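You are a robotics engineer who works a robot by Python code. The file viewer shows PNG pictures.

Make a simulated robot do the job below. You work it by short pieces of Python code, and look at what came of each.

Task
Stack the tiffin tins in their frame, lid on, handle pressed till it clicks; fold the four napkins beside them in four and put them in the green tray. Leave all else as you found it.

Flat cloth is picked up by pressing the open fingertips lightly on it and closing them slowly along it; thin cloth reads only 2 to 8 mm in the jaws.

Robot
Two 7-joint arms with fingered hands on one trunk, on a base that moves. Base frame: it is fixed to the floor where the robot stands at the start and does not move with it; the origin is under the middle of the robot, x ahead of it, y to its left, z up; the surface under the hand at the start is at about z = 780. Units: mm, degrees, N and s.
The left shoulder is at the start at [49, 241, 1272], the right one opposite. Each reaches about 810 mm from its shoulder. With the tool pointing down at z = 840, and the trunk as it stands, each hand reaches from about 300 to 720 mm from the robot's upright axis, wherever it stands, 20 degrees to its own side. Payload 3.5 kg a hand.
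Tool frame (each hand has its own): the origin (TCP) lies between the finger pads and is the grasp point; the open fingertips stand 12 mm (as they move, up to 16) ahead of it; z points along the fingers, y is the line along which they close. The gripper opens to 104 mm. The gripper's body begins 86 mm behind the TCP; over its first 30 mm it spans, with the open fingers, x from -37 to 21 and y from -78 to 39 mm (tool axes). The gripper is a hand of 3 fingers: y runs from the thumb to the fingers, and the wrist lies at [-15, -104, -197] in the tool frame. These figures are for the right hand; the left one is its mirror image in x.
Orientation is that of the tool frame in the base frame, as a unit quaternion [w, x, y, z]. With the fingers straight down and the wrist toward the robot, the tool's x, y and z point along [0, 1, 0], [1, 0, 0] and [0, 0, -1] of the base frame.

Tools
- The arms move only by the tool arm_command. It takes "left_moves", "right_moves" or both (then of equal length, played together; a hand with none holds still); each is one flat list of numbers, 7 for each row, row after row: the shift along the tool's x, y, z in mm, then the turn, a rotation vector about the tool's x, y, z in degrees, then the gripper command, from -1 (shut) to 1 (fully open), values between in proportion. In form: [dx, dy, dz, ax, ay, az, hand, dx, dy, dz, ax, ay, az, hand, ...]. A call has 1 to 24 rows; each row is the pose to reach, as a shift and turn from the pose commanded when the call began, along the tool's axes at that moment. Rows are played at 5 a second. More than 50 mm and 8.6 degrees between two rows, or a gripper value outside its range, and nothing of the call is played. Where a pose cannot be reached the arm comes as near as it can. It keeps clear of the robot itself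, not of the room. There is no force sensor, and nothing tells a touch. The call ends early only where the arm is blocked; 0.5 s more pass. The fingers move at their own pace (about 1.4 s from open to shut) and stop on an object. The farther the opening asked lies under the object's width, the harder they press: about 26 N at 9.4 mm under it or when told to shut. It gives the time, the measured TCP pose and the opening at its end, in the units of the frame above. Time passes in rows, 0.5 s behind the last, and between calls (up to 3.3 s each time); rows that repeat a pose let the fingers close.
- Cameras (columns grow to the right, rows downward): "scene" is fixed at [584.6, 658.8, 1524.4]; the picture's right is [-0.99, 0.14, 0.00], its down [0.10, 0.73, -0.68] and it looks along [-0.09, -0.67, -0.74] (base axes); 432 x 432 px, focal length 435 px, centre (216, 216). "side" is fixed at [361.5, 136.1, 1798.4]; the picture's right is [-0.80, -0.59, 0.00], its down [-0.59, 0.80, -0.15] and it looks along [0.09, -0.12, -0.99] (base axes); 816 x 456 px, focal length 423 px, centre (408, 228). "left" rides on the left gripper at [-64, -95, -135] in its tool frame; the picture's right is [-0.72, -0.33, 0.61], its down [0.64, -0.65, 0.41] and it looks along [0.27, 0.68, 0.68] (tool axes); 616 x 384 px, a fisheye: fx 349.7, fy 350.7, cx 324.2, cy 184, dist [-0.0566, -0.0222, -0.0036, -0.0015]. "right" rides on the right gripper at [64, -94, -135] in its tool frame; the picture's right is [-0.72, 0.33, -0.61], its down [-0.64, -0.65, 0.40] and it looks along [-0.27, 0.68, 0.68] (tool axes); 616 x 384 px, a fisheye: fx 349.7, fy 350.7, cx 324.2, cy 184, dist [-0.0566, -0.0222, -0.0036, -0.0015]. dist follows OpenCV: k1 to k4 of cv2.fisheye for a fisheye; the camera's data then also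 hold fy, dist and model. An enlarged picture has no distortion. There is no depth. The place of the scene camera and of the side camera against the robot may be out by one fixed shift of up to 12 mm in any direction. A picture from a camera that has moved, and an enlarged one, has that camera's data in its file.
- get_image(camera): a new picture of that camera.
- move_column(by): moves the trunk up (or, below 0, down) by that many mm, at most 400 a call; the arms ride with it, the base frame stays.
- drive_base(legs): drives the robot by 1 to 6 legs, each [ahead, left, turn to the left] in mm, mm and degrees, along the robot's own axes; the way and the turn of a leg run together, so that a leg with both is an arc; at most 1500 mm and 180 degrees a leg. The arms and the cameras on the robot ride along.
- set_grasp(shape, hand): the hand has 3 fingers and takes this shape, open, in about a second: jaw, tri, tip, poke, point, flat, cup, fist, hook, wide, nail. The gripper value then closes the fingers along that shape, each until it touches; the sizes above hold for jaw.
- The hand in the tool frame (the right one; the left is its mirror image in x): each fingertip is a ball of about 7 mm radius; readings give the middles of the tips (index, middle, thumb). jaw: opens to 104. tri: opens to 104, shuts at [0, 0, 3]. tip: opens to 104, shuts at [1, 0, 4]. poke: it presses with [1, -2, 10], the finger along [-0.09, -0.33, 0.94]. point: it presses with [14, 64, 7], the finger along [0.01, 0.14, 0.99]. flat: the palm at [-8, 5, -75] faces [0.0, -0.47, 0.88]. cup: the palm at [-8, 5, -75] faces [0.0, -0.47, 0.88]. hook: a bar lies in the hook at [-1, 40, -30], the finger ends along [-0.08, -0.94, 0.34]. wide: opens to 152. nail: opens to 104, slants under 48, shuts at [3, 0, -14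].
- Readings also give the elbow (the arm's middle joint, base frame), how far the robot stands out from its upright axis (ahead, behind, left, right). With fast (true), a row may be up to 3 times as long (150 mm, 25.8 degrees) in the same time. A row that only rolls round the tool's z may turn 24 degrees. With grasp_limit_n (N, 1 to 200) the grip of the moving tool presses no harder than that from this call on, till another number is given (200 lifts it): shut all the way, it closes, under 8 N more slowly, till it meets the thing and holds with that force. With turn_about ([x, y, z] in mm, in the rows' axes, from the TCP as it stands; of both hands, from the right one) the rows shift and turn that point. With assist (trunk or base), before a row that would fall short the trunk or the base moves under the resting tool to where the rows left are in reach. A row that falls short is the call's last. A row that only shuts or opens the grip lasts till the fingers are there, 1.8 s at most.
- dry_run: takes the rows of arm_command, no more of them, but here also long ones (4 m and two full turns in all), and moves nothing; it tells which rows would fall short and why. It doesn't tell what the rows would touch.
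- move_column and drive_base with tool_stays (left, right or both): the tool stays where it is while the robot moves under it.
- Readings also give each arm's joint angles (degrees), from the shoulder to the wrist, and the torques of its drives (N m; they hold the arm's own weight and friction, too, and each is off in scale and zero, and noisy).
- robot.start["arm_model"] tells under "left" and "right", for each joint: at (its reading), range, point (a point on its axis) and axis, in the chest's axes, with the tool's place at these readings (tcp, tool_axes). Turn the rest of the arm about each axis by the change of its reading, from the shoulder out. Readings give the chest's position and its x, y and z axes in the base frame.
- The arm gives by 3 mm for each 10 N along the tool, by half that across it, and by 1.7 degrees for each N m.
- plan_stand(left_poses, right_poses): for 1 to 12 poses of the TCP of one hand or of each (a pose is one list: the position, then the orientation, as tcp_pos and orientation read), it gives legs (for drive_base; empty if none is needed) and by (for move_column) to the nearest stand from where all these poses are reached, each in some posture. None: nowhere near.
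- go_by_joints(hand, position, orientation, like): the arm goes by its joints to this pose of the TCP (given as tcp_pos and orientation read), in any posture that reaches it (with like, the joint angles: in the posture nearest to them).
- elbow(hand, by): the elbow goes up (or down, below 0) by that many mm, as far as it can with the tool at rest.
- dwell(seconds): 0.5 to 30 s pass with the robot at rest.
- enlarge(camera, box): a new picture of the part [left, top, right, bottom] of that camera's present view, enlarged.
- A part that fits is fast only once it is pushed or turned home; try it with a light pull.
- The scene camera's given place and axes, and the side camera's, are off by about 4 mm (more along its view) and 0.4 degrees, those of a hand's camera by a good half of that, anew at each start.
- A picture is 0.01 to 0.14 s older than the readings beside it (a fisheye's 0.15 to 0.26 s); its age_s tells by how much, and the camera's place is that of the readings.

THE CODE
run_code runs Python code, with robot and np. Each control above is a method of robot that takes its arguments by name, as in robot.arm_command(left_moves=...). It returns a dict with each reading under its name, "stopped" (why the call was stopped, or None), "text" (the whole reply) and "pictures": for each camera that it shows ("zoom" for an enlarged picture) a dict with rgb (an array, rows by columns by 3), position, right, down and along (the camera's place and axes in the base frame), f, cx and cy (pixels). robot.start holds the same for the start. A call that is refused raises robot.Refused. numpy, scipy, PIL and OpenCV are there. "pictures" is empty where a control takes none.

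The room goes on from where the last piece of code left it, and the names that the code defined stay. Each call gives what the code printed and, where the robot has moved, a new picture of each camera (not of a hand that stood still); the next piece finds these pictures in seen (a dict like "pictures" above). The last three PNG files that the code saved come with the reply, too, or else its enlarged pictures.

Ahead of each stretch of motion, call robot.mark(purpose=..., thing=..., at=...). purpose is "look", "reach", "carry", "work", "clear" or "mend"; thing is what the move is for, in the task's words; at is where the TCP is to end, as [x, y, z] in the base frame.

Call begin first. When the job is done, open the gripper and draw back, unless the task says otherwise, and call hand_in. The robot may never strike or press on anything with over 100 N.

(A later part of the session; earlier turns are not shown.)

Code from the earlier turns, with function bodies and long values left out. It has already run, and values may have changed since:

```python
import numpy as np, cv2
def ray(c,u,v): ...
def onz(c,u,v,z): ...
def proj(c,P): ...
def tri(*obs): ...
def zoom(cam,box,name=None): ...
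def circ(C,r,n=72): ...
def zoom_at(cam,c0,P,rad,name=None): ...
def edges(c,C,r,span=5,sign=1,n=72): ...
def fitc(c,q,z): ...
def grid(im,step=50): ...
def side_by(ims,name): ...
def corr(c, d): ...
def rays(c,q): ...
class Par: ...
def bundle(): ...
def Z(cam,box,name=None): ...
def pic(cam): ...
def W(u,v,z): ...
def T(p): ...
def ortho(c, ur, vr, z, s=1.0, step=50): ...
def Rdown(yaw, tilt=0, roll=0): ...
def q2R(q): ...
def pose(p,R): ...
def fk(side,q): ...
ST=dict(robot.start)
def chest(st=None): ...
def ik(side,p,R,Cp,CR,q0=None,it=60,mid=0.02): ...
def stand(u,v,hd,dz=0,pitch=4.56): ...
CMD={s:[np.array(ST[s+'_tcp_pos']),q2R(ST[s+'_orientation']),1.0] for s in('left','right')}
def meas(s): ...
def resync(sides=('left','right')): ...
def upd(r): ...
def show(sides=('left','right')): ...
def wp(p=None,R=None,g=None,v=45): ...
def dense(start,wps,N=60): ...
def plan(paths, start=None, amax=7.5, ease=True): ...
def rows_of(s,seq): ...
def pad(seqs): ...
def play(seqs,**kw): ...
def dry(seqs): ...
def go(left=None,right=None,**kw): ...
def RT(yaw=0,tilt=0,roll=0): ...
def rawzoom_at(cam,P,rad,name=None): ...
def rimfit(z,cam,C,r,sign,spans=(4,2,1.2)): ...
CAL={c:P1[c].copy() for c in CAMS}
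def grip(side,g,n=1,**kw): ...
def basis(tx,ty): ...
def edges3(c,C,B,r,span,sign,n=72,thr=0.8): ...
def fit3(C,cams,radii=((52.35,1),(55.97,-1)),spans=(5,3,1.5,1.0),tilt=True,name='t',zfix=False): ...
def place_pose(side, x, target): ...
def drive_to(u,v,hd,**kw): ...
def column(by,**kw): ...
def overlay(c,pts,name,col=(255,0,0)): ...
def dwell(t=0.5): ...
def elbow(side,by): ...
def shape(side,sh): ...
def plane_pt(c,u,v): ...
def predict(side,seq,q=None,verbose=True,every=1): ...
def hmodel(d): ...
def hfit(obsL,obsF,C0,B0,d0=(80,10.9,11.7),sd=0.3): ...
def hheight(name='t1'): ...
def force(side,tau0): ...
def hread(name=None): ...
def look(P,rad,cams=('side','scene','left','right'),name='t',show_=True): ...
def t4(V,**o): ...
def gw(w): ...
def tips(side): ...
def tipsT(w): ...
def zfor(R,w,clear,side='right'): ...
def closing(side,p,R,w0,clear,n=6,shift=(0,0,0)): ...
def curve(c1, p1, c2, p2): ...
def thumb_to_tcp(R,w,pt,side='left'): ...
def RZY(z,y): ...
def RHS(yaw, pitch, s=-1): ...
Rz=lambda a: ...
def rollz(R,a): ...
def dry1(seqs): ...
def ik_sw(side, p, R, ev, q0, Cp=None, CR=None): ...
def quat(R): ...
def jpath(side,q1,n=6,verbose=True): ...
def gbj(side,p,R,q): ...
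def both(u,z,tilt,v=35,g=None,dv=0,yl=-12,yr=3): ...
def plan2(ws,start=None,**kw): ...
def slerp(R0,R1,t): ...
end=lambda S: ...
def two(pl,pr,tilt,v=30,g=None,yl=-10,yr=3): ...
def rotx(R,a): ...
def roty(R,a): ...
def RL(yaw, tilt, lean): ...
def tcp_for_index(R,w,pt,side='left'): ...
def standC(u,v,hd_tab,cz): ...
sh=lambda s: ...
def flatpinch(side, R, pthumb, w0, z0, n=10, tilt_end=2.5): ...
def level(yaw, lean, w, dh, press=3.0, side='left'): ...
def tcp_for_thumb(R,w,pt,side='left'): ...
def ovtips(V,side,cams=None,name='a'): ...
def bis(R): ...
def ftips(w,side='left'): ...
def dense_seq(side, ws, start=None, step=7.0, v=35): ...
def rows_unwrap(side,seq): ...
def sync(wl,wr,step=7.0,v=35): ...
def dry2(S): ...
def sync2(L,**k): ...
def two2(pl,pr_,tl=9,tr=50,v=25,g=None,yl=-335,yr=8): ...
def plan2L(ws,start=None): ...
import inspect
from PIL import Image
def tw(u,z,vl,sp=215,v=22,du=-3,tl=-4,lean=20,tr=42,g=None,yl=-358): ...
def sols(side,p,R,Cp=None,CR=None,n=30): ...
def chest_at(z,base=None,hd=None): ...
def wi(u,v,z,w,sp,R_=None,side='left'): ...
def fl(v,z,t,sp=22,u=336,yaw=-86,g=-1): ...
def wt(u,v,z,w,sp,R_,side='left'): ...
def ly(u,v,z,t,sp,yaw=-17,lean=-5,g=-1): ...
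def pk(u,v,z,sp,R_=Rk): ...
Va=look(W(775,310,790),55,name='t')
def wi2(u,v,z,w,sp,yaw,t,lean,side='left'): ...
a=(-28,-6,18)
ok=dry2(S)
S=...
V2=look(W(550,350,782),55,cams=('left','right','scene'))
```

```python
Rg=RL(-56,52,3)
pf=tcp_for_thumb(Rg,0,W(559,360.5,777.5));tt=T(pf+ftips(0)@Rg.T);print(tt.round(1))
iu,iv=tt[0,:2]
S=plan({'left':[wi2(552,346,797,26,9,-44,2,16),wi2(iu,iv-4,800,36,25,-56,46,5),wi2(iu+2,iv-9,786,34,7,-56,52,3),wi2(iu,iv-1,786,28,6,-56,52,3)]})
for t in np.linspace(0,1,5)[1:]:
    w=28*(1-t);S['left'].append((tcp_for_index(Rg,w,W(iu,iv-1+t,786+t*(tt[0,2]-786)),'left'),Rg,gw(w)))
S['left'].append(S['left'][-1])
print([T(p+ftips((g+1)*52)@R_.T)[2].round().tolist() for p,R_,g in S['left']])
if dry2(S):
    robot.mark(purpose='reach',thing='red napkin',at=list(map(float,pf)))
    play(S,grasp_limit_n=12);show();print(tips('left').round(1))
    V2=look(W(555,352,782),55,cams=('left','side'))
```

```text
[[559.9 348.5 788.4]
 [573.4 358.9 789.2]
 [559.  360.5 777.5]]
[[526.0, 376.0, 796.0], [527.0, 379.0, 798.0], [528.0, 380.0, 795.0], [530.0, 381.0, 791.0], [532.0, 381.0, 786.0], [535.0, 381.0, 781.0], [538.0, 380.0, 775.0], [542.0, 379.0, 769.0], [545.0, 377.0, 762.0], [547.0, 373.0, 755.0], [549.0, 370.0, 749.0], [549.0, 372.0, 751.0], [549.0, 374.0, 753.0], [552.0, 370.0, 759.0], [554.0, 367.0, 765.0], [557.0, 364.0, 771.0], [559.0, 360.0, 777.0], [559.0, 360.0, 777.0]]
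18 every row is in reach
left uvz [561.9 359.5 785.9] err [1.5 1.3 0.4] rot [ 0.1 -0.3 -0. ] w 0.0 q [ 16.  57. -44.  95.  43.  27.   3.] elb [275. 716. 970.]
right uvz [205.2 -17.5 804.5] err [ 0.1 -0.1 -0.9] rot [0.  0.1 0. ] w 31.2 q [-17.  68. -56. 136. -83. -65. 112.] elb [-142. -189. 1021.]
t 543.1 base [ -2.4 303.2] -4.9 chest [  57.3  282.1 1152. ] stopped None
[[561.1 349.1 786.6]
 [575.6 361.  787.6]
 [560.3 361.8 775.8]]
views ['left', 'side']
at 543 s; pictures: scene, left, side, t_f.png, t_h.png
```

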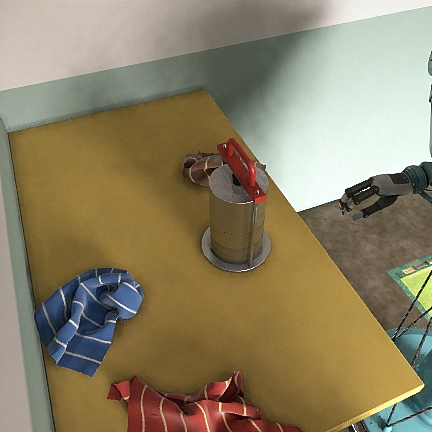

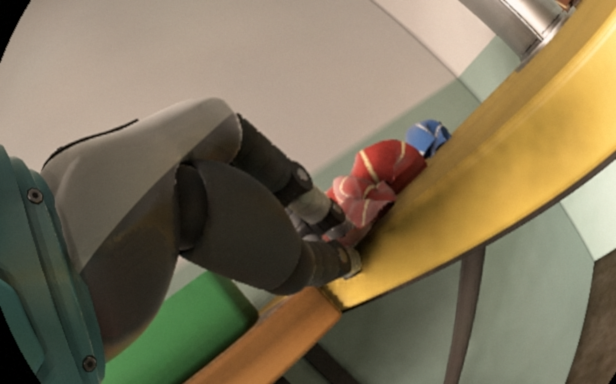

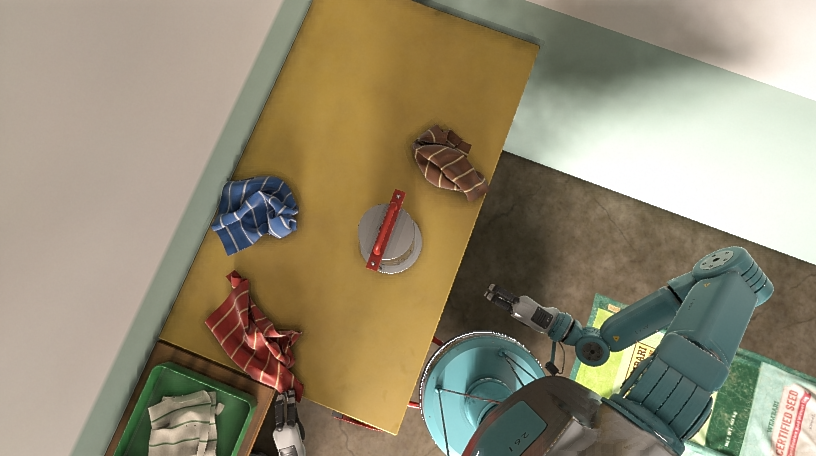

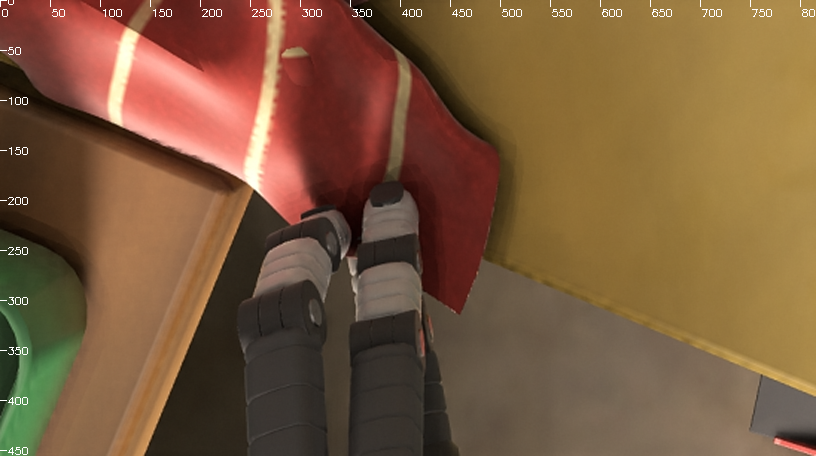

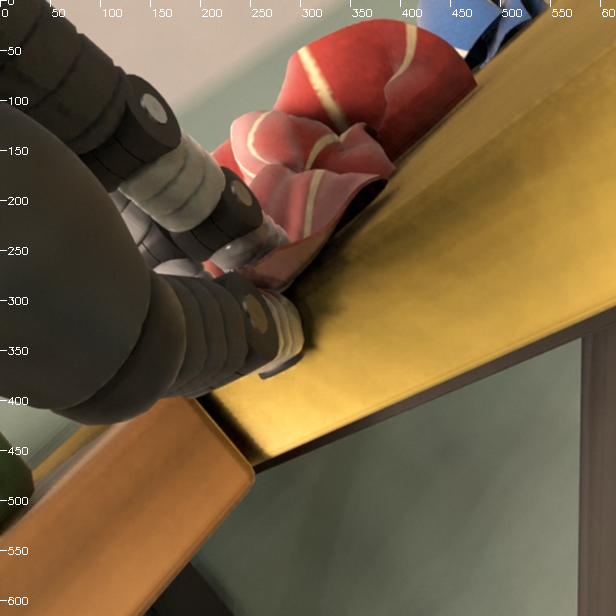

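```python
for cz in(1372,1320):
    C=chest_at(cz,(-70,234),14.6);print(cz)
    for p,R_ in[((430,320,1160),RT(-15,25)),((430,320,1160),RT(-60,25)),((430,320,1160),RT(40,25)),((300,335,1043),RT(-8,42))]:
        q,e,mg,pts=ik('left',W(*p),R_,*C,q0=np.array([30,40,-35,125,0,-70,40.]));print(' L',p,round(e),round(mg),q.round(),T(pts[3]).round())
    for p,R_ in[((430,285,890),RHS(85,-20)),((430,285,890),RHS(50,-20)),((300,110,1043),RT(8,42))]:
        q,e,mg,pts=ik('right',W(*p),R_,*C,q0=np.array([23,43,-84,130,-53,-76,88.]));print(' R',p,round(e),round(mg),q.round(),T(pts[3]).round(),T(pts[5]).round())
```

```text
1372
 L (430, 320, 1160) 0 19 [ 34.  26. -42. 125.   8. -78.  40.] [ 141.  589. 1152.]
 L (430, 320, 1160) 0 38 [ 38.  35. -32. 106.  73. -58. -20.] [ 145.  633. 1185.]
 L (430, 320, 1160) 0 8 [  30.  -13.  -39.  101.  -56. -107.   52.] [ 129.  385. 1132.]
 L (300, 335, 1043) 0 14 [ -3.  36. -57. 130. -57. -60.  75.] [ -28.  630. 1113.]
 R (430, 285, 890) 0 27 [ 26.   4. -52.  42. -15.  20. 114.] [ 113.   -7. 1109.] [309. 104. 943.]
 R (430, 285, 890) 14 0 [  8.  -9. -35.  59. -90. -23. 172.] [  27.   55. 1083.] [230. 205. 962.]
 R (300, 110, 1043) 0 13 [ 22.  47. -84. 131. -53. -75.  91.] [  49. -207. 1162.] [  95.   66. 1120.]
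1320
 L (430, 320, 1160) 0 15 [ 43.  28. -43. 129.  15. -87.  44.] [ 181.  595. 1134.]
 L (430, 320, 1160) 0 34 [ 42.  34. -28. 110.  72. -66. -14.] [ 168.  628. 1145.]
 L (430, 320, 1160) 0 4 [  34.  -18.  -37.  104.  -59. -111.   43.] [ 150.  365. 1098.]
 L (300, 335, 1043) 0 4 [ -3.  35. -56. 140. -51. -65.  64.] [ -18.  628. 1059.]
 R (430, 285, 890) 0 37 [ 26.  14. -58.  66. -16.   5. 123.] [ 112.  -58. 1057.] [309. 104. 943.]
 R (430, 285, 890) 0 9 [  8.  -2. -44.  72. -74. -31. 163.] [  30.   25. 1025.] [228. 206. 943.]
 R (300, 110, 1043) 0 3 [ 24.  48. -82. 141. -48. -80.  82.] [  64. -212. 1118.] [  95.   66. 1120.]
at 543 s; pictures: none, as the robot has not moved
```

```python
robot.mark(purpose='carry',thing='red napkin',at=list(map(float,W(430,320,1160))))
S=plan({'left':[wp(W(556,362,812),RL(-54,50,3),-1,12),wp(W(525,310,885),RT(-45,36),-1,35),wp(W(497,217,940),RT(-35,25),-1,35)]})
if dry2(S):
    play(S);column(220);drive_to(-70,234,14.6);dwell(1.5);show()
    V=look(W(440,310,960),230)
```

```text
10 every row is in reach
left uvz [ 430.1  319.7 1158.2] err [-1.  -0.9  0.6] rot [0.1 0.1 0. ] w 0.0 q [ 23.   7. -24. 124.   2. -80.  15.] elb [  96.  499. 1100.]
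right uvz [ 233.3    0.5 1024.1] err [-0.8 -0.8  0. ] rot [-0.  -0.2 -0. ] w 31.2 q [-34.  57. -32. 134. -75. -47. 104.] elb [-123. -251. 1213.]
t 553.4 base [-69.1 236.1] 14.8 chest [ -57.   233.4 1371.9] stopped None
views ['side', 'scene', 'left', 'right']
at 557 s; pictures: scene, right, left, side, t_f.png, t_h.png
```

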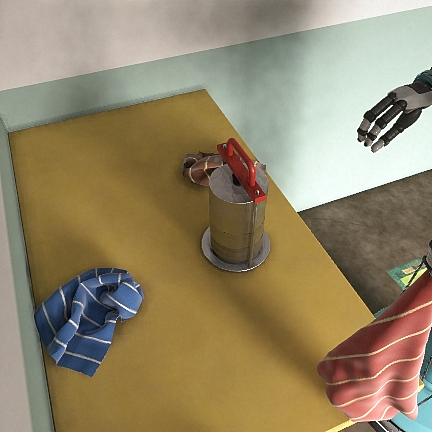

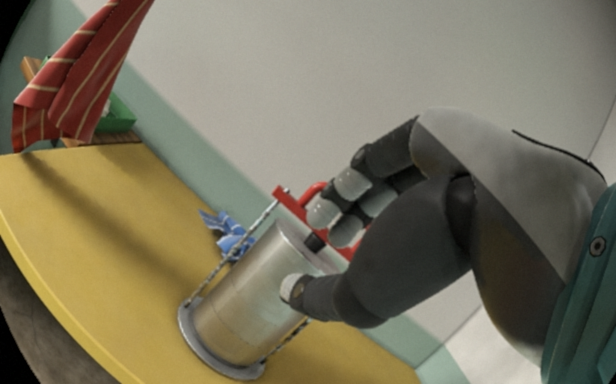

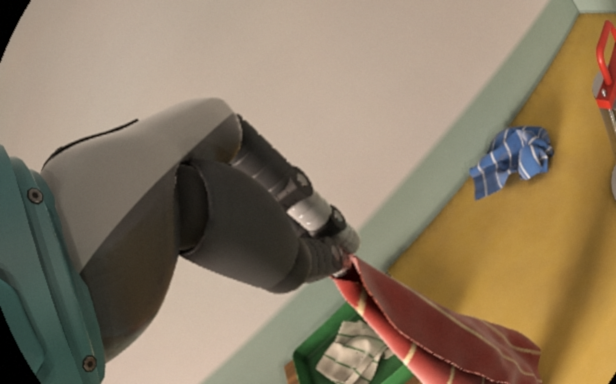

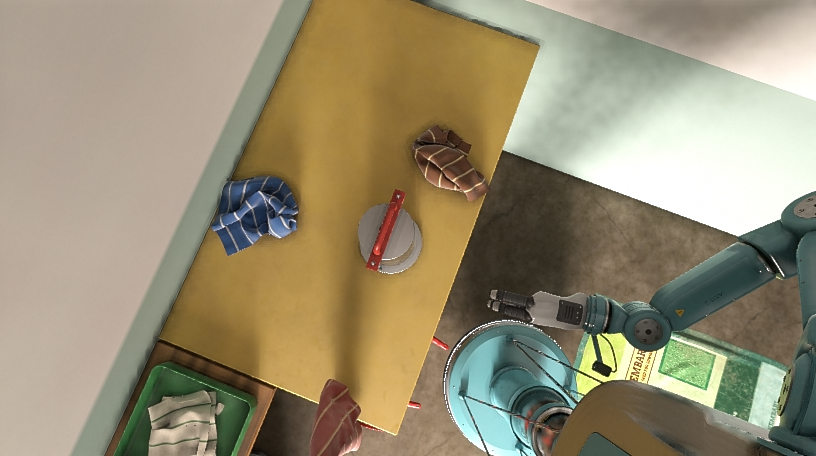

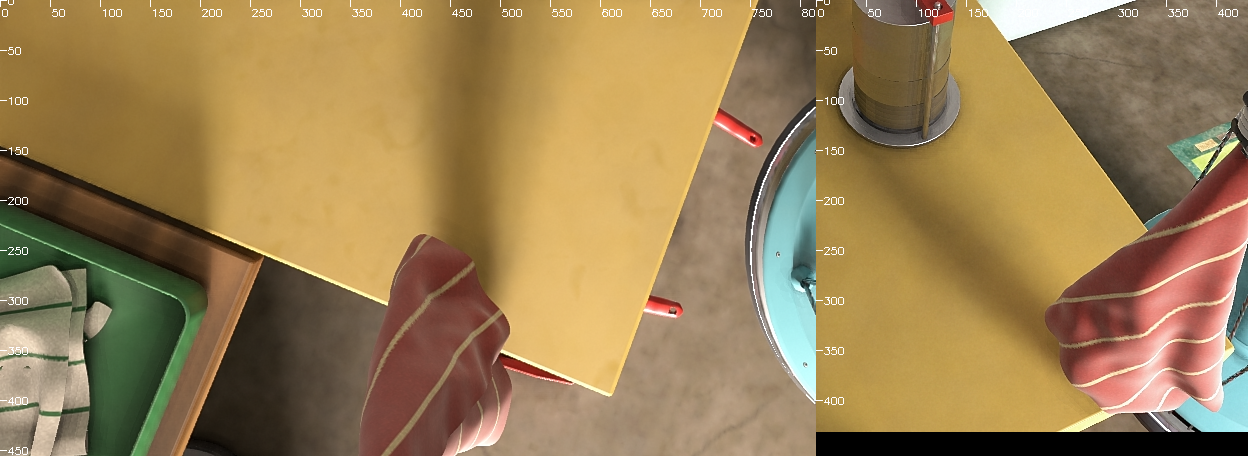

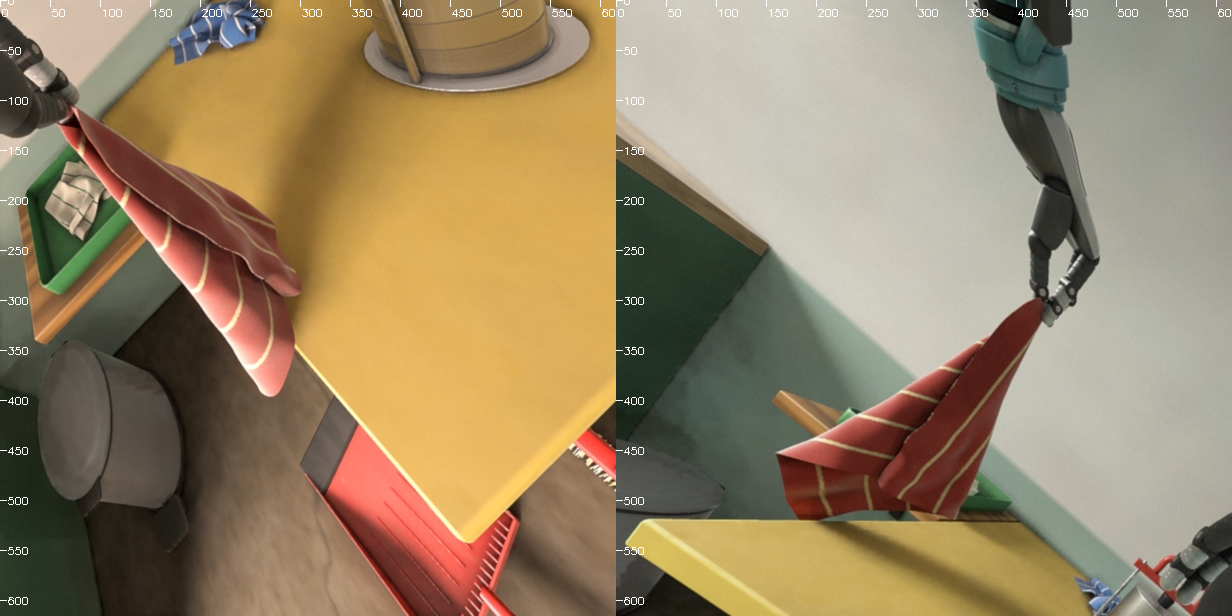

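```python
V=look(W(440,320,880),110)
```

```text
views ['side', 'scene', 'left', 'right']
at 557 s; pictures: t_f.png, t_h.png
```

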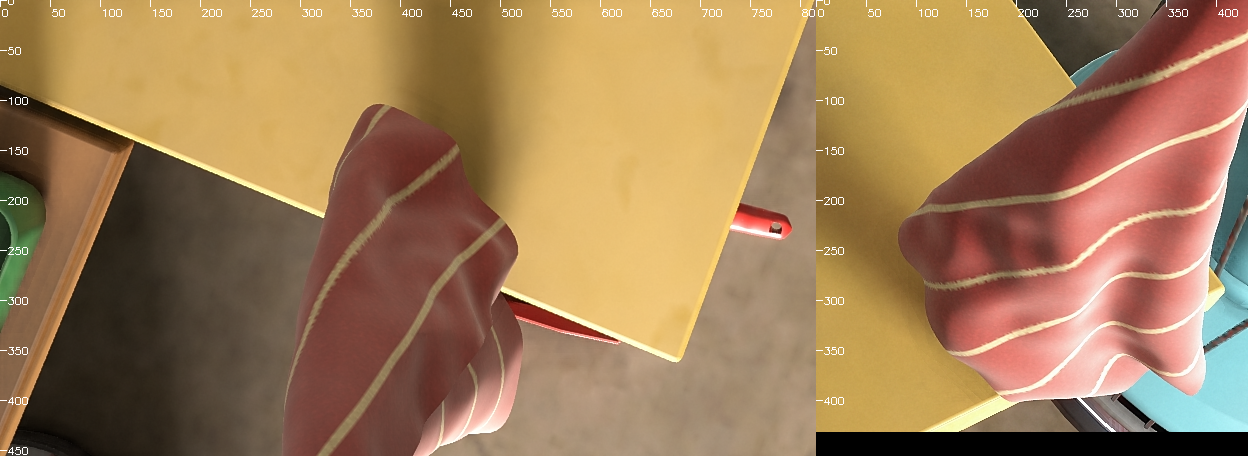

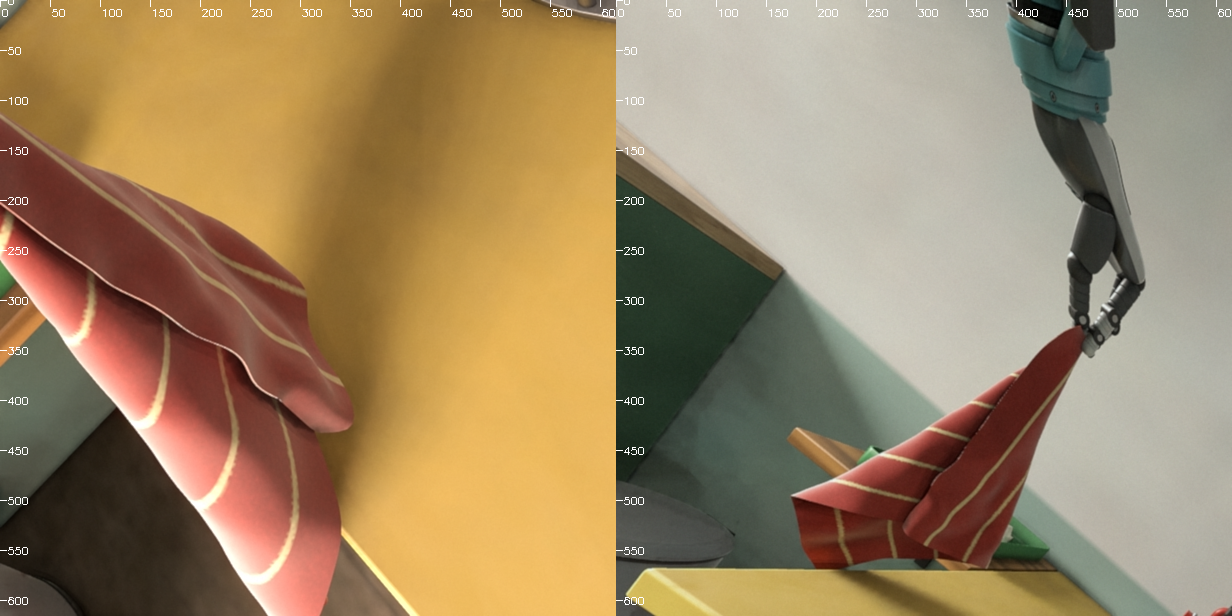

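```python
print('s1 end',t4(V,side=(502,217),left=(343,384),right=(309,545)))
print('s2 end',t4(V,side=(457,147),left=(306,297),right=(349,560)))
print('corner',t4(V,side=(517,255),left=(345,428),right=(289,525)))
print('edge');curve(V['left'],[(0,200),(90,270),(165,315),(220,347),(250,378),(285,402),(320,431)],V['right'],[(403,372),(385,398),(360,425),(345,452),(322,472),(305,497),(289,523),(300,535)])
print('Dflank bottom');curve(V['left'],[(340,520),(330,570),(322,610)],V['right'],[(177,497),(215,507),(250,512),(290,516)])
print('side D',[T(onz(V['side'],*uv,900)).round() for uv in[(522,335),(510,410),(495,430)]])
Vw=look(W(440,320,950),60,cams=('right',),show_=False)
c=corr(zoom('right',[0,60,130,170]),CAL['right'])
Image.fromarray(c['rgb']).save('r.png')
```

```text
s1 end (array([408.5, 296. , 868.8]), array([1.4, 0.9, 1.1]))
s2 end (array([439.6, 275. , 868. ]), array([1.2, 1.5, 0.8]))
corner (array([394.7, 308.9, 880.1]), array([4.7, 0.6, 4.1]))
edge
(0, 200) [ 415.   334.2 1084.7] 4.5
(90, 270) [ 402.5  326.9 1051.7] 0.0
(165, 315) [ 393.7  320.8 1022.1] 0.0
(220, 347) [393.2 317.  987.6] 0.0
(250, 378) [393.3 318.8 960. ] 0.0
(285, 402) [389.6 316.7 940.4] 0.0
(320, 431) [399.  318.2 879.4] 0.0
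Dflank bottom
(340, 520) [380.7 338.6 871.7] 0.1
(330, 570) [377.6 357.  858.9] 0.1
(322, 610) [374.2 371.7 851. ] 0.0
side D [array([383., 329., 900.]), array([376., 360., 900.]), array([379., 370., 900.])]
at 557 s; pictures: r.png
```

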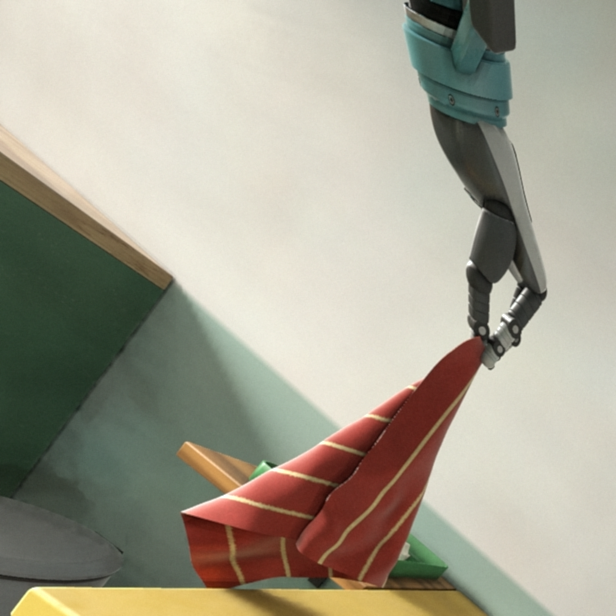

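```python
qL=np.array(ST['left_joint angles']);qR=np.array(ST['right_joint angles'])
for P in[(440,270,1140),(440,200,1140)]:
  for yaw in(30,55,80):
    for t in(25,0):
        q,e,mg,pts=ik('left',W(*P),RT(yaw,t),*chest(),q0=qL);print('L',P,yaw,t,round(e),round(mg),q.round(),T(pts[3]).round())
for P in[(430,230,875),(430,160,875)]:
  for yaw in(0,20,40,60):
    for q0 in([15,10,-50,60,-60,-30,150.],[15,10,-50,60,100,30,-20.]):
        q,e,mg,pts=ik('right',W(*P),RHS(yaw,-15),*chest(),q0=np.array(q0));print('R',P,yaw,round(e),round(mg),q.round(),T(pts[3]).round(),T(pts[5]).round())
```

```text
L (440, 270, 1140) 30 25 0 11 [  34.  -12.  -45.   96.  -47. -102.   56.] [ 133.  388. 1135.]
L (440, 270, 1140) 30 0 0 2 [  43.  -16.  -30.   90.  -27. -113.   50.] [ 169.  374. 1171.]
L (440, 270, 1140) 55 25 2 0 [  42.  -23.  -42.   72.  -56. -115.   74.] [ 156.  337. 1180.]
L (440, 270, 1140) 55 0 16 0 [  44.  -23.  -26.   79.  -40. -115.   67.] [ 166.  343. 1187.]
L (440, 270, 1140) 80 25 65 0 [  44.  -23.  -37.   65.  -57. -115.   87.] [ 162.  339. 1186.]
L (440, 270, 1140) 80 0 0 1 [  91.   -7.  -96.   57.   69. -114.  140.] [ 260.  406. 1362.]
L (440, 200, 1140) 30 25 0 5 [  43.  -18.  -54.   81.  -41. -107.   68.] [ 159.  355. 1172.]
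L (440, 200, 1140) 30 0 0 1 [  53.  -18.  -43.   76.  -14. -114.   67.] [ 195.  362. 1210.]
L (440, 200, 1140) 55 25 31 0 [  52.  -23.  -55.   62.  -35. -115.   88.] [ 179.  333. 1210.]
L (440, 200, 1140) 55 0 0 0 [  80.  -14.  -78.   58.   39. -115.  115.] [ 245.  374. 1317.]
L (440, 200, 1140) 80 25 53 0 [  92.  -23. -111.   47.   68. -115.  140.] [ 231.  330. 1363.]
L (440, 200, 1140) 80 0 7 0 [  88.  -23.  -90.   35.   60. -113.  133.] [ 229.  328. 1352.]
R (430, 230, 875) 0 70 0 [ 12. -23. -29.  51. -86. -65. 172.] [  33.  123. 1107.] [230. 287. 995.]
R (430, 230, 875) 0 37 0 [ 33. -23. -90.  18. 147.  80.  30.] [ 100.  136. 1143.] [219. 298. 949.]
R (430, 230, 875) 20 46 0 [  7. -17. -29.  58. -90. -47. 172.] [  13.   92. 1090.] [217. 243. 972.]
R (430, 230, 875) 20 4 1 [ 29. -22. -73.  11. 112.  66.  36.] [  91.  131. 1135.] [210. 258. 916.]
R (430, 230, 875) 40 33 0 [  5.  -8. -29.  64. -90. -27. 172.] [   4.   49. 1077.] [220. 181. 957.]
R (430, 230, 875) 40 0 21 [ 20.  -2. -61.  44.  92.  48.  26.] [  67.   27. 1089.] [214. 185. 911.]
R (430, 230, 875) 60 0 12 [  9. -11.  -6.  49. -35.  21. 100.] [  29.   55. 1082.] [242. 114. 911.]
R (430, 230, 875) 60 0 31 [ 24.   8. -66.  49.  76.  32.  43.] [  84.  -26. 1095.] [242. 114. 911.]
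R (430, 160, 875) 0 56 0 [  8. -19. -22.  58. -90. -60. 172.] [  16.  103. 1094.] [235. 236. 981.]
R (430, 160, 875) 0 12 1 [ 30. -22. -68.  11. 123.  77.  34.] [ 101.  129. 1139.] [230. 254. 925.]
R (430, 160, 875) 20 38 0 [  3. -11. -24.  66. -90. -41. 172.] [  -7.   61. 1078.] [218. 181. 962.]
R (430, 160, 875) 20 0 17 [ 16.  -6. -48.  44.  92.  60.  22.] [  51.   44. 1086.] [212. 192. 911.]
R (430, 160, 875) 40 29 0 [  1.  -3. -21.  70. -90. -18. 172.] [ -15.   19. 1070.] [220. 114. 952.]
R (430, 160, 875) 40 0 32 [ 15.   9. -54.  56.  90.  42.  25.] [  45.  -30. 1081.] [214. 115. 911.]
R (430, 160, 875) 60 0 20 [  7.  -3.  -6.  55. -43.  22. 116.] [  17.   12. 1074.] [242.  44. 911.]
R (430, 160, 875) 60 0 42 [ 23.  19. -66.  55.  73.  31.  51.] [  77.  -80. 1101.] [242.  44. 911.]
at 557 s; pictures: none, as the robot has not moved
```

```python
S=plan({'left':[wp(W(436,300,1172),RT(12,25),-1,20),wp(W(440,280,1160),RT(34,27),-1,20),wp(W(440,275,1122),RT(36,27),-1,14)]},amax=5)
if dry2(S):
    robot.mark(purpose='work',thing='red napkin',at=list(map(float,S['left'][-1][0])))
    play(S);dwell(1.5);show()
    V=look(W(430,270,880),120)
```

```text
14 every row is in reach
left uvz [ 438.9  274.4 1122.4] err [-1.1 -0.6  0.4] rot [ 0.1  0.2 -0.2] w 0.0 q [  46.   -4.  -62.   90.  -31. -115.   76.] elb [ 183.  427. 1167.]
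right uvz [ 233.3    0.5 1024.2] err [-0.8 -0.8  0.1] rot [-0.  -0.2 -0. ] w 31.2 q [-34.  57. -32. 134. -75. -47. 104.] elb [-123. -251. 1213.]
t 562.4 base [-69.1 236.1] 14.8 chest [ -57.   233.4 1372. ] stopped None
views ['side', 'scene', 'left', 'right']
at 562 s; pictures: scene, left, side, t_f.png, t_h.png
```

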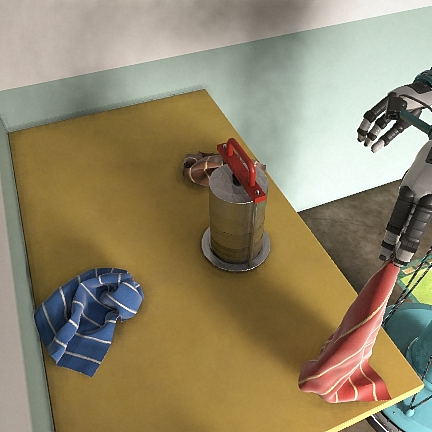

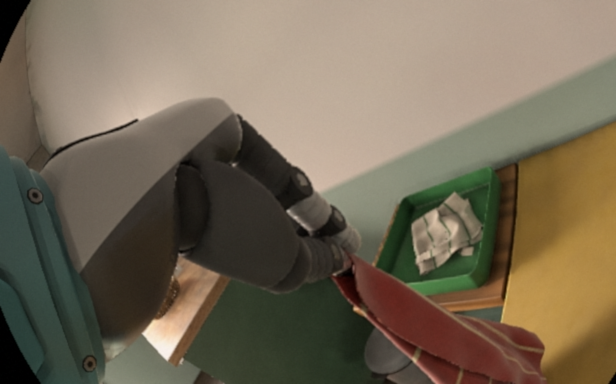

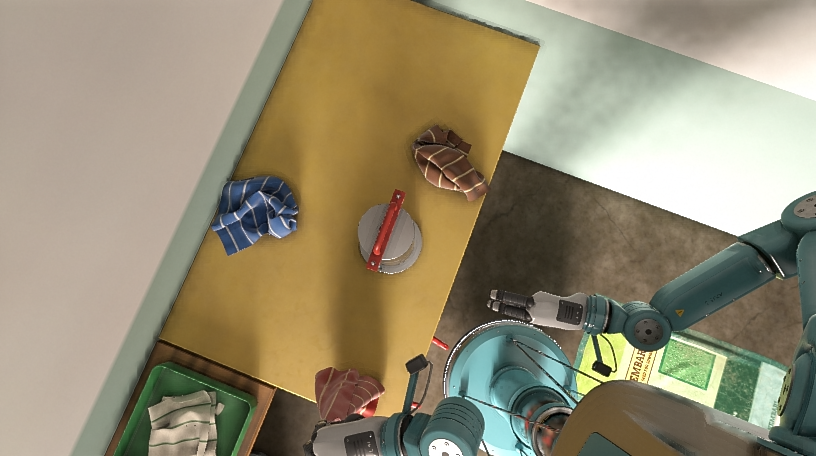

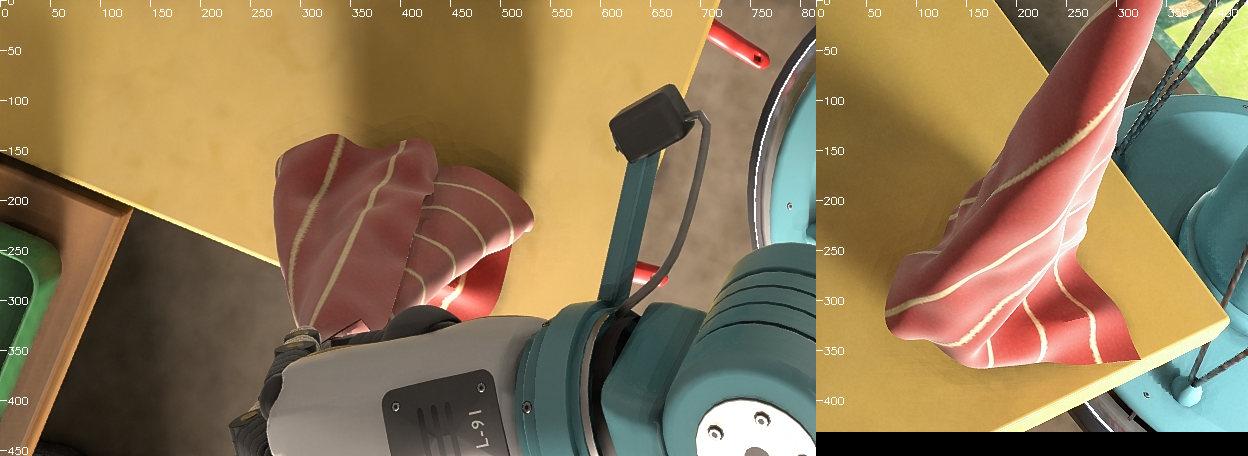

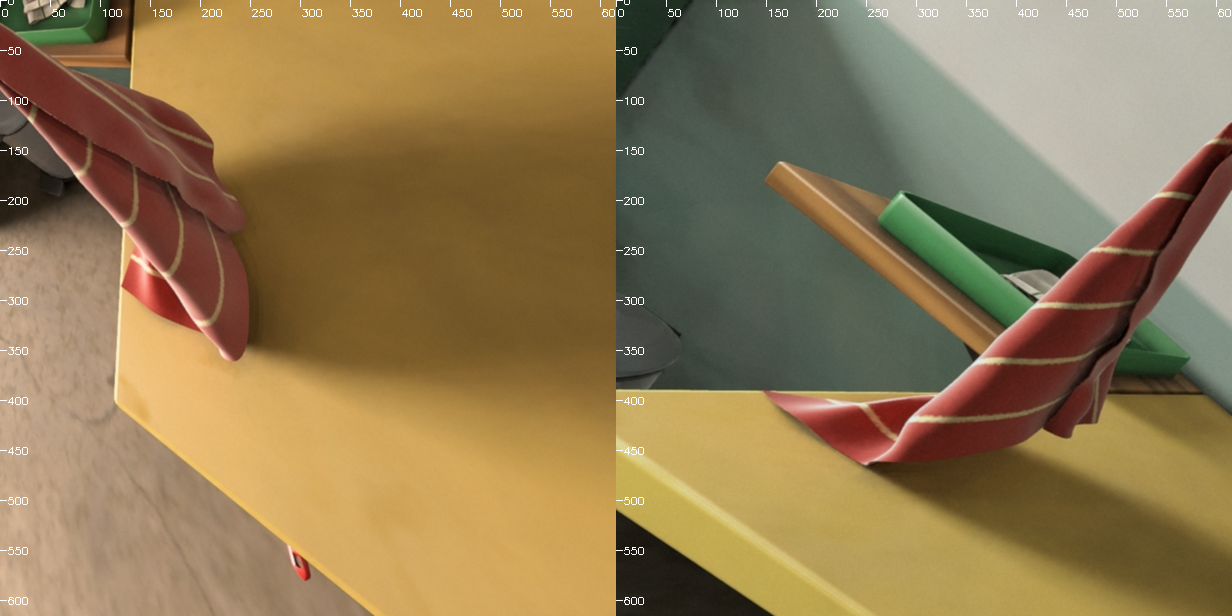

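```python
V=look(W(430,245,860),75)
```

```text
views ['side', 'scene', 'left', 'right']
at 562 s; pictures: t_f.png, t_h.png
```

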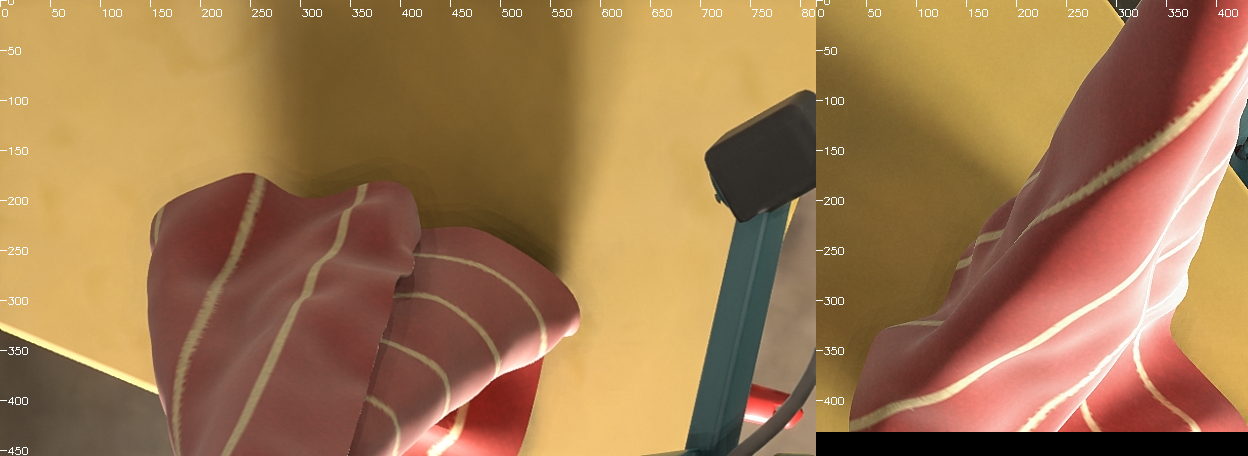

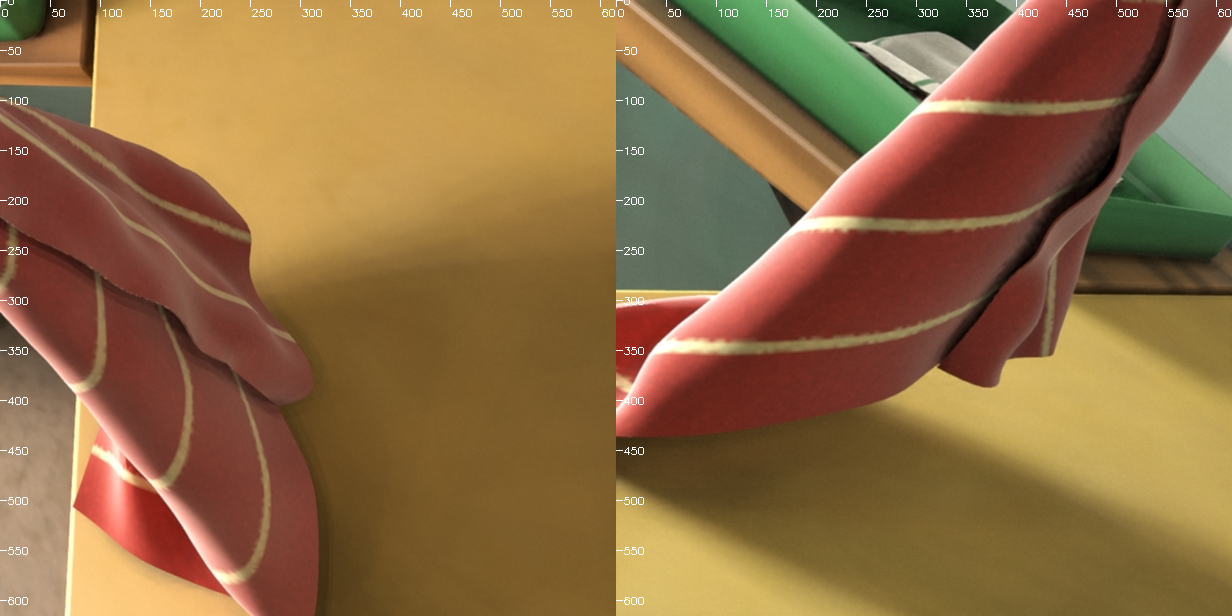

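```python
print('corner',t4(V,side=(420,232),left=(278,405),right=(322,366)))
print('curl',t4(V,side=(405,185),left=(314,385),right=(378,387)))
print('s1 end',t4(V,side=(364,184),left=(293,340)),'s2 end',t4(V,side=(259,175),left=(250,237),right=(430,356)))
print('edge');curve(V['left'],[(95,269),(160,303),(187,322),(200,348),(232,366),(255,392)],V['side'],[(350,455),(368,385),(382,330),(397,280),(412,272),(413,255),(420,232)])
print('edge r');curve(V['right'],[(552,20),(535,90),(510,140),(500,175),(440,228),(420,260),(395,275),(360,320)],V['left'],[(10,222),(95,269),(160,303),(187,322),(200,348),(232,366),(255,392),(278,405)])
print('D s7');curve(V['left'],[(237,375),(255,430),(266,490),(262,550),(240,580)],V['side'],[(415,256),(460,262),(505,278),(535,310),(546,350)])
print('D s6');curve(V['left'],[(163,310),(182,360),(190,410),(180,465)],V['side'],[(393,296),(430,298),(470,320),(495,352),(498,375)])
print('D bottom');curve(V['left'],[(280,408),(305,450),(318,500),(318,580)],V['side'],[(420,230),(470,227),(510,242),(555,275),(580,312)])
```

```text
corner (array([429. , 250.2, 837.7]), array([1.1, 1.2, 0.1]))
curl (array([439.5, 237.5, 838.2]), array([0.6, 0.2, 0.4]))
s1 end (array([453.5, 243.6, 833.5]), array([0.4, 0.4])) s2 end (array([489.5, 254.7, 833.2]), array([0.1, 0.6, 0.6]))
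edge
(95, 269) [423.9 252.3 968.1] 0.1
(160, 303) [426.  245.2 941.7] 0.0
(187, 322) [423.3 238.6 939.7] 0.0
(200, 348) [424.  246.4 910.6] 0.0
(232, 366) [426.3 245.  889.4] 0.0
(255, 392) [427.6 250.1 855.7] 0.0
edge r
(552, 20) [424.4 263.3 987.9] 0.0
(535, 90) [424.4 253.  965.5] 0.1
(510, 140) [426.7 250.1 945.7] 0.0
(500, 175) [426.7 245.2 933.8] 0.0
(440, 228) [424.9 247.8 906.1] 0.0
(420, 260) [426.5 246.9 891.9] 0.0
(395, 275) [429.2 251.6 880.6] 0.0
(360, 320) [428.1 250.1 860.2] 0.0
D s7
(237, 375) [426.4 249.3 876.2] 1.1
(255, 430) [420.3 259.2 831.1] 0.0
(266, 490) [402.2 254.6 839.8] 0.0
(262, 550) [386.1 260.3 830.8] 0.0
(240, 580) [375.8 271.8 818.5] 0.0
D s6
(163, 310) [426.7 250.4 929.7] 1.3
(182, 360) [423.8 260.9 887.4] 0.0
(190, 410) [409.9 259.2 886.8] 0.1
(180, 465) [394.3 265.2 880.8] 0.1
D bottom
(280, 408) [429.3 250.7 833.2] 0.8
(305, 450) [432.4 268.7 751.8] 1.3
(318, 500) [410.7 251.4 799.8] 0.0
(318, 580) [386.9 252.  807.7] 0.0
at 562 s; pictures: none, as the robot has not moved
```

```python
Rh=RHS(38,-24)
def wtr(u,v,z,w,sp,R_=None): return wt(u,v,z,w,sp,Rh if R_ is None else R_,'right')
Pp=tcp_for_thumb(Rh,60,W(372,190,868),'right')
q,e,mg,pts=ik('right',Pp,Rh,*chest(),q0=np.array([20,5,-61,55,92,45,26.]));print(T(Pp),q.round(),e,mg)
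o=jpath('right',q,9)
S=plan({'right':[wtr(412,245,860,60,20),wtr(416,276,860,60,12),wtr(448,270,860,56,10),wtr(441,248,860,10,8)]},start={'right':[Pp,Rh,gw(60)]})
pr=predict('right',S['right'],q=q,every=3)
# direct way by rows
S0=plan({'right':[wp(W(300,90,950),slerp(CMD['right'][1],Rh,0.5),gw(50)),wp(Pp,Rh,gw(60))]});dry2(S0)
pr=predict('right',S0['right'],every=3)
```

```text
[393.2 158.4 869.2] [ 10.  13. -57.  71. 109.  48.   2.] 0.0005878422918857513 36.22980130982694
0.0 tcp [ 234.    1. 1025.] elb [-123. -251. 1213.] wr [  28.  -44. 1102.]
0.12 tcp [210.  30. 936.] elb [-120. -233. 1186.] wr [  42.  -37. 1069.]
0.25 tcp [186.  82. 889.] elb [-111. -212. 1160.] wr [  58.  -25. 1038.]
0.38 tcp [181. 141. 881.] elb [ -98. -189. 1136.] wr [  75.   -8. 1010.]
0.5 tcp [204. 187. 898.] elb [ -80. -164. 1115.] wr [ 94.  13. 985.]
0.62 tcp [250. 210. 920.] elb [ -58. -138. 1099.] wr [114.  38. 965.]
0.75 tcp [308. 207. 927.] elb [ -33. -110. 1087.] wr [136.  65. 950.]
0.88 tcp [361. 186. 910.] elb [  -7.  -82. 1079.] wr [159.  95. 940.]
1.0 tcp [393. 158. 869.] elb [  21.  -53. 1078.] wr [182. 126. 936.]
r 0 [402. 166. 867.] e 0.0 mg 34 elb [  29.  -43. 1078.] wr [191. 133. 934.] frame 168 [ 12.  11. -57.  68. 109.  47.   3.]
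r 3 [433. 214. 861.] e 0.0 mg 23 elb [  65.   15. 1087.] wr [222. 182. 928.] frame 204 [ 19.   0. -59.  51. 106.  47.   8.]
r 6 [442. 244. 861.] e 0.0 mg 17 elb [  79.   49. 1098.] wr [231. 212. 928.] frame 232 [ 22.  -6. -60.  41. 104.  47.  11.]
r 9 [466. 239. 861.] e 0.0 mg 14 elb [ 102.   62. 1112.] wr [255. 207. 928.] frame 223 [ 28.  -9. -62.  32. 105.  45.  17.]
r 12 [447. 236. 861.] e 0.0 mg 18 elb [  84.   42. 1099.] wr [236. 204. 928.] frame 223 [ 23.  -5. -61.  42. 106.  47.  12.]
12 right hand would fall short: row 12 (row 12: joint 7 at its end (1 is at the shoulder); short by 10.0 mm and 3.0 degrees; another posture of the arm reaches the last pose; with assist the robot looks for a place from which the rows are in reach)
r 0 [ 240.   12. 1016.] e 0.0 mg 12 elb [-125. -238. 1195.] wr [  34.  -32. 1093.] frame 189 [-31.  53. -33. 132. -74. -45. 105.]
r 3 [274.  61. 977.] e 0.0 mg 24 elb [-121. -172. 1131.] wr [  67.   19. 1049.] frame 175 [-22.  36. -37. 120. -73. -42. 117.]
r 6 [315. 104. 935.] e 0.0 mg 36 elb [ -97. -107. 1091.] wr [ 106.   65. 1004.] frame 169 [-14.  23. -38. 104. -75. -39. 136.]
r 9 [365. 142. 892.] e 0.0 mg 11 elb [ -61.  -32. 1070.] wr [155. 107. 958.] frame 167 [ -7.   8. -33.  84. -84. -32. 161.]
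r 11 [393. 158. 869.] e 4.5 mg 0 elb [ -37.   10. 1069.] wr [183. 126. 942.] frame 166 [ -3.  -1. -27.  73. -90. -27. 172.]
at 562 s; pictures: scene, side
```

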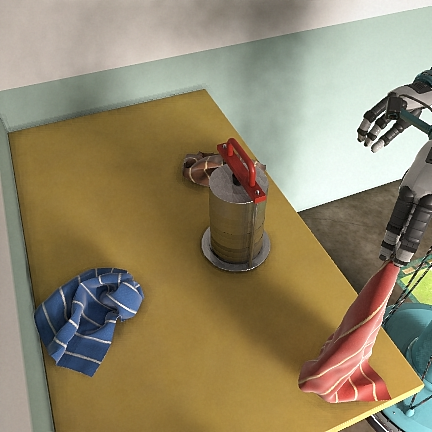

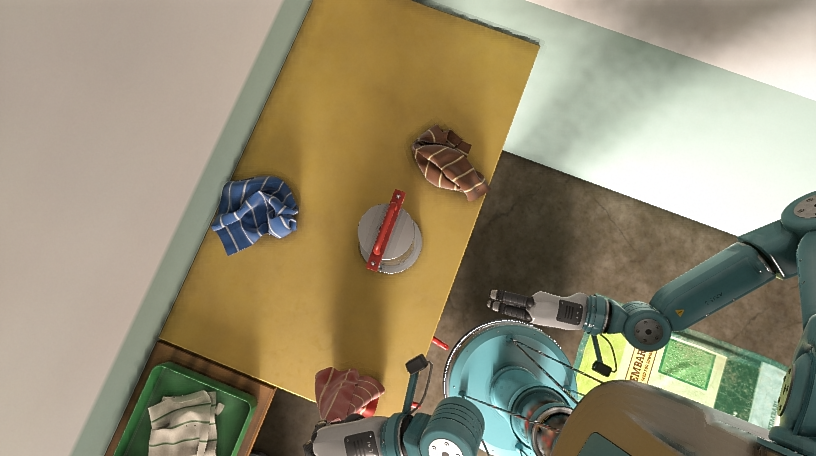

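```python
robot.mark(purpose='reach',thing='red napkin',at=list(map(float,W(447,241,860))))
gbj('right',Pp,Rh,q)
S=plan({'right':[wtr(410,240,860,60,22),wtr(415,277,860,60,12),wtr(440,272,860,58,9)]})
if dry2(S):
    play(S);show();print(tips('right').round())
    V=look(W(440,255,860),75)
```

```text
10 every row is in reach
left uvz [ 438.9  274.4 1122.4] err [-1.1 -0.6  0.4] rot [ 0.1  0.2 -0.2] w 0.0 q [  46.   -4.  -62.   90.  -31. -115.   76.] elb [ 183.  427. 1167.]
right uvz [460.5 241.1 861. ] err [-0.1 -0.1 -0.2] rot [-0.1  0.1 -0. ] w 57.7 q [ 28.  -7. -69.  35. 112.  48.  16.] elb [ 103.   55. 1111.]
t 569.7 base [-69.1 236.1] 14.8 chest [ -56.9  233.5 1371.7] stopped None
[[487. 216. 865.]
 [482. 212. 849.]
 [440. 273. 860.]]
views ['side', 'scene', 'left', 'right']
at 570 s; pictures: scene, right, side, t_f.png, t_h.png
```

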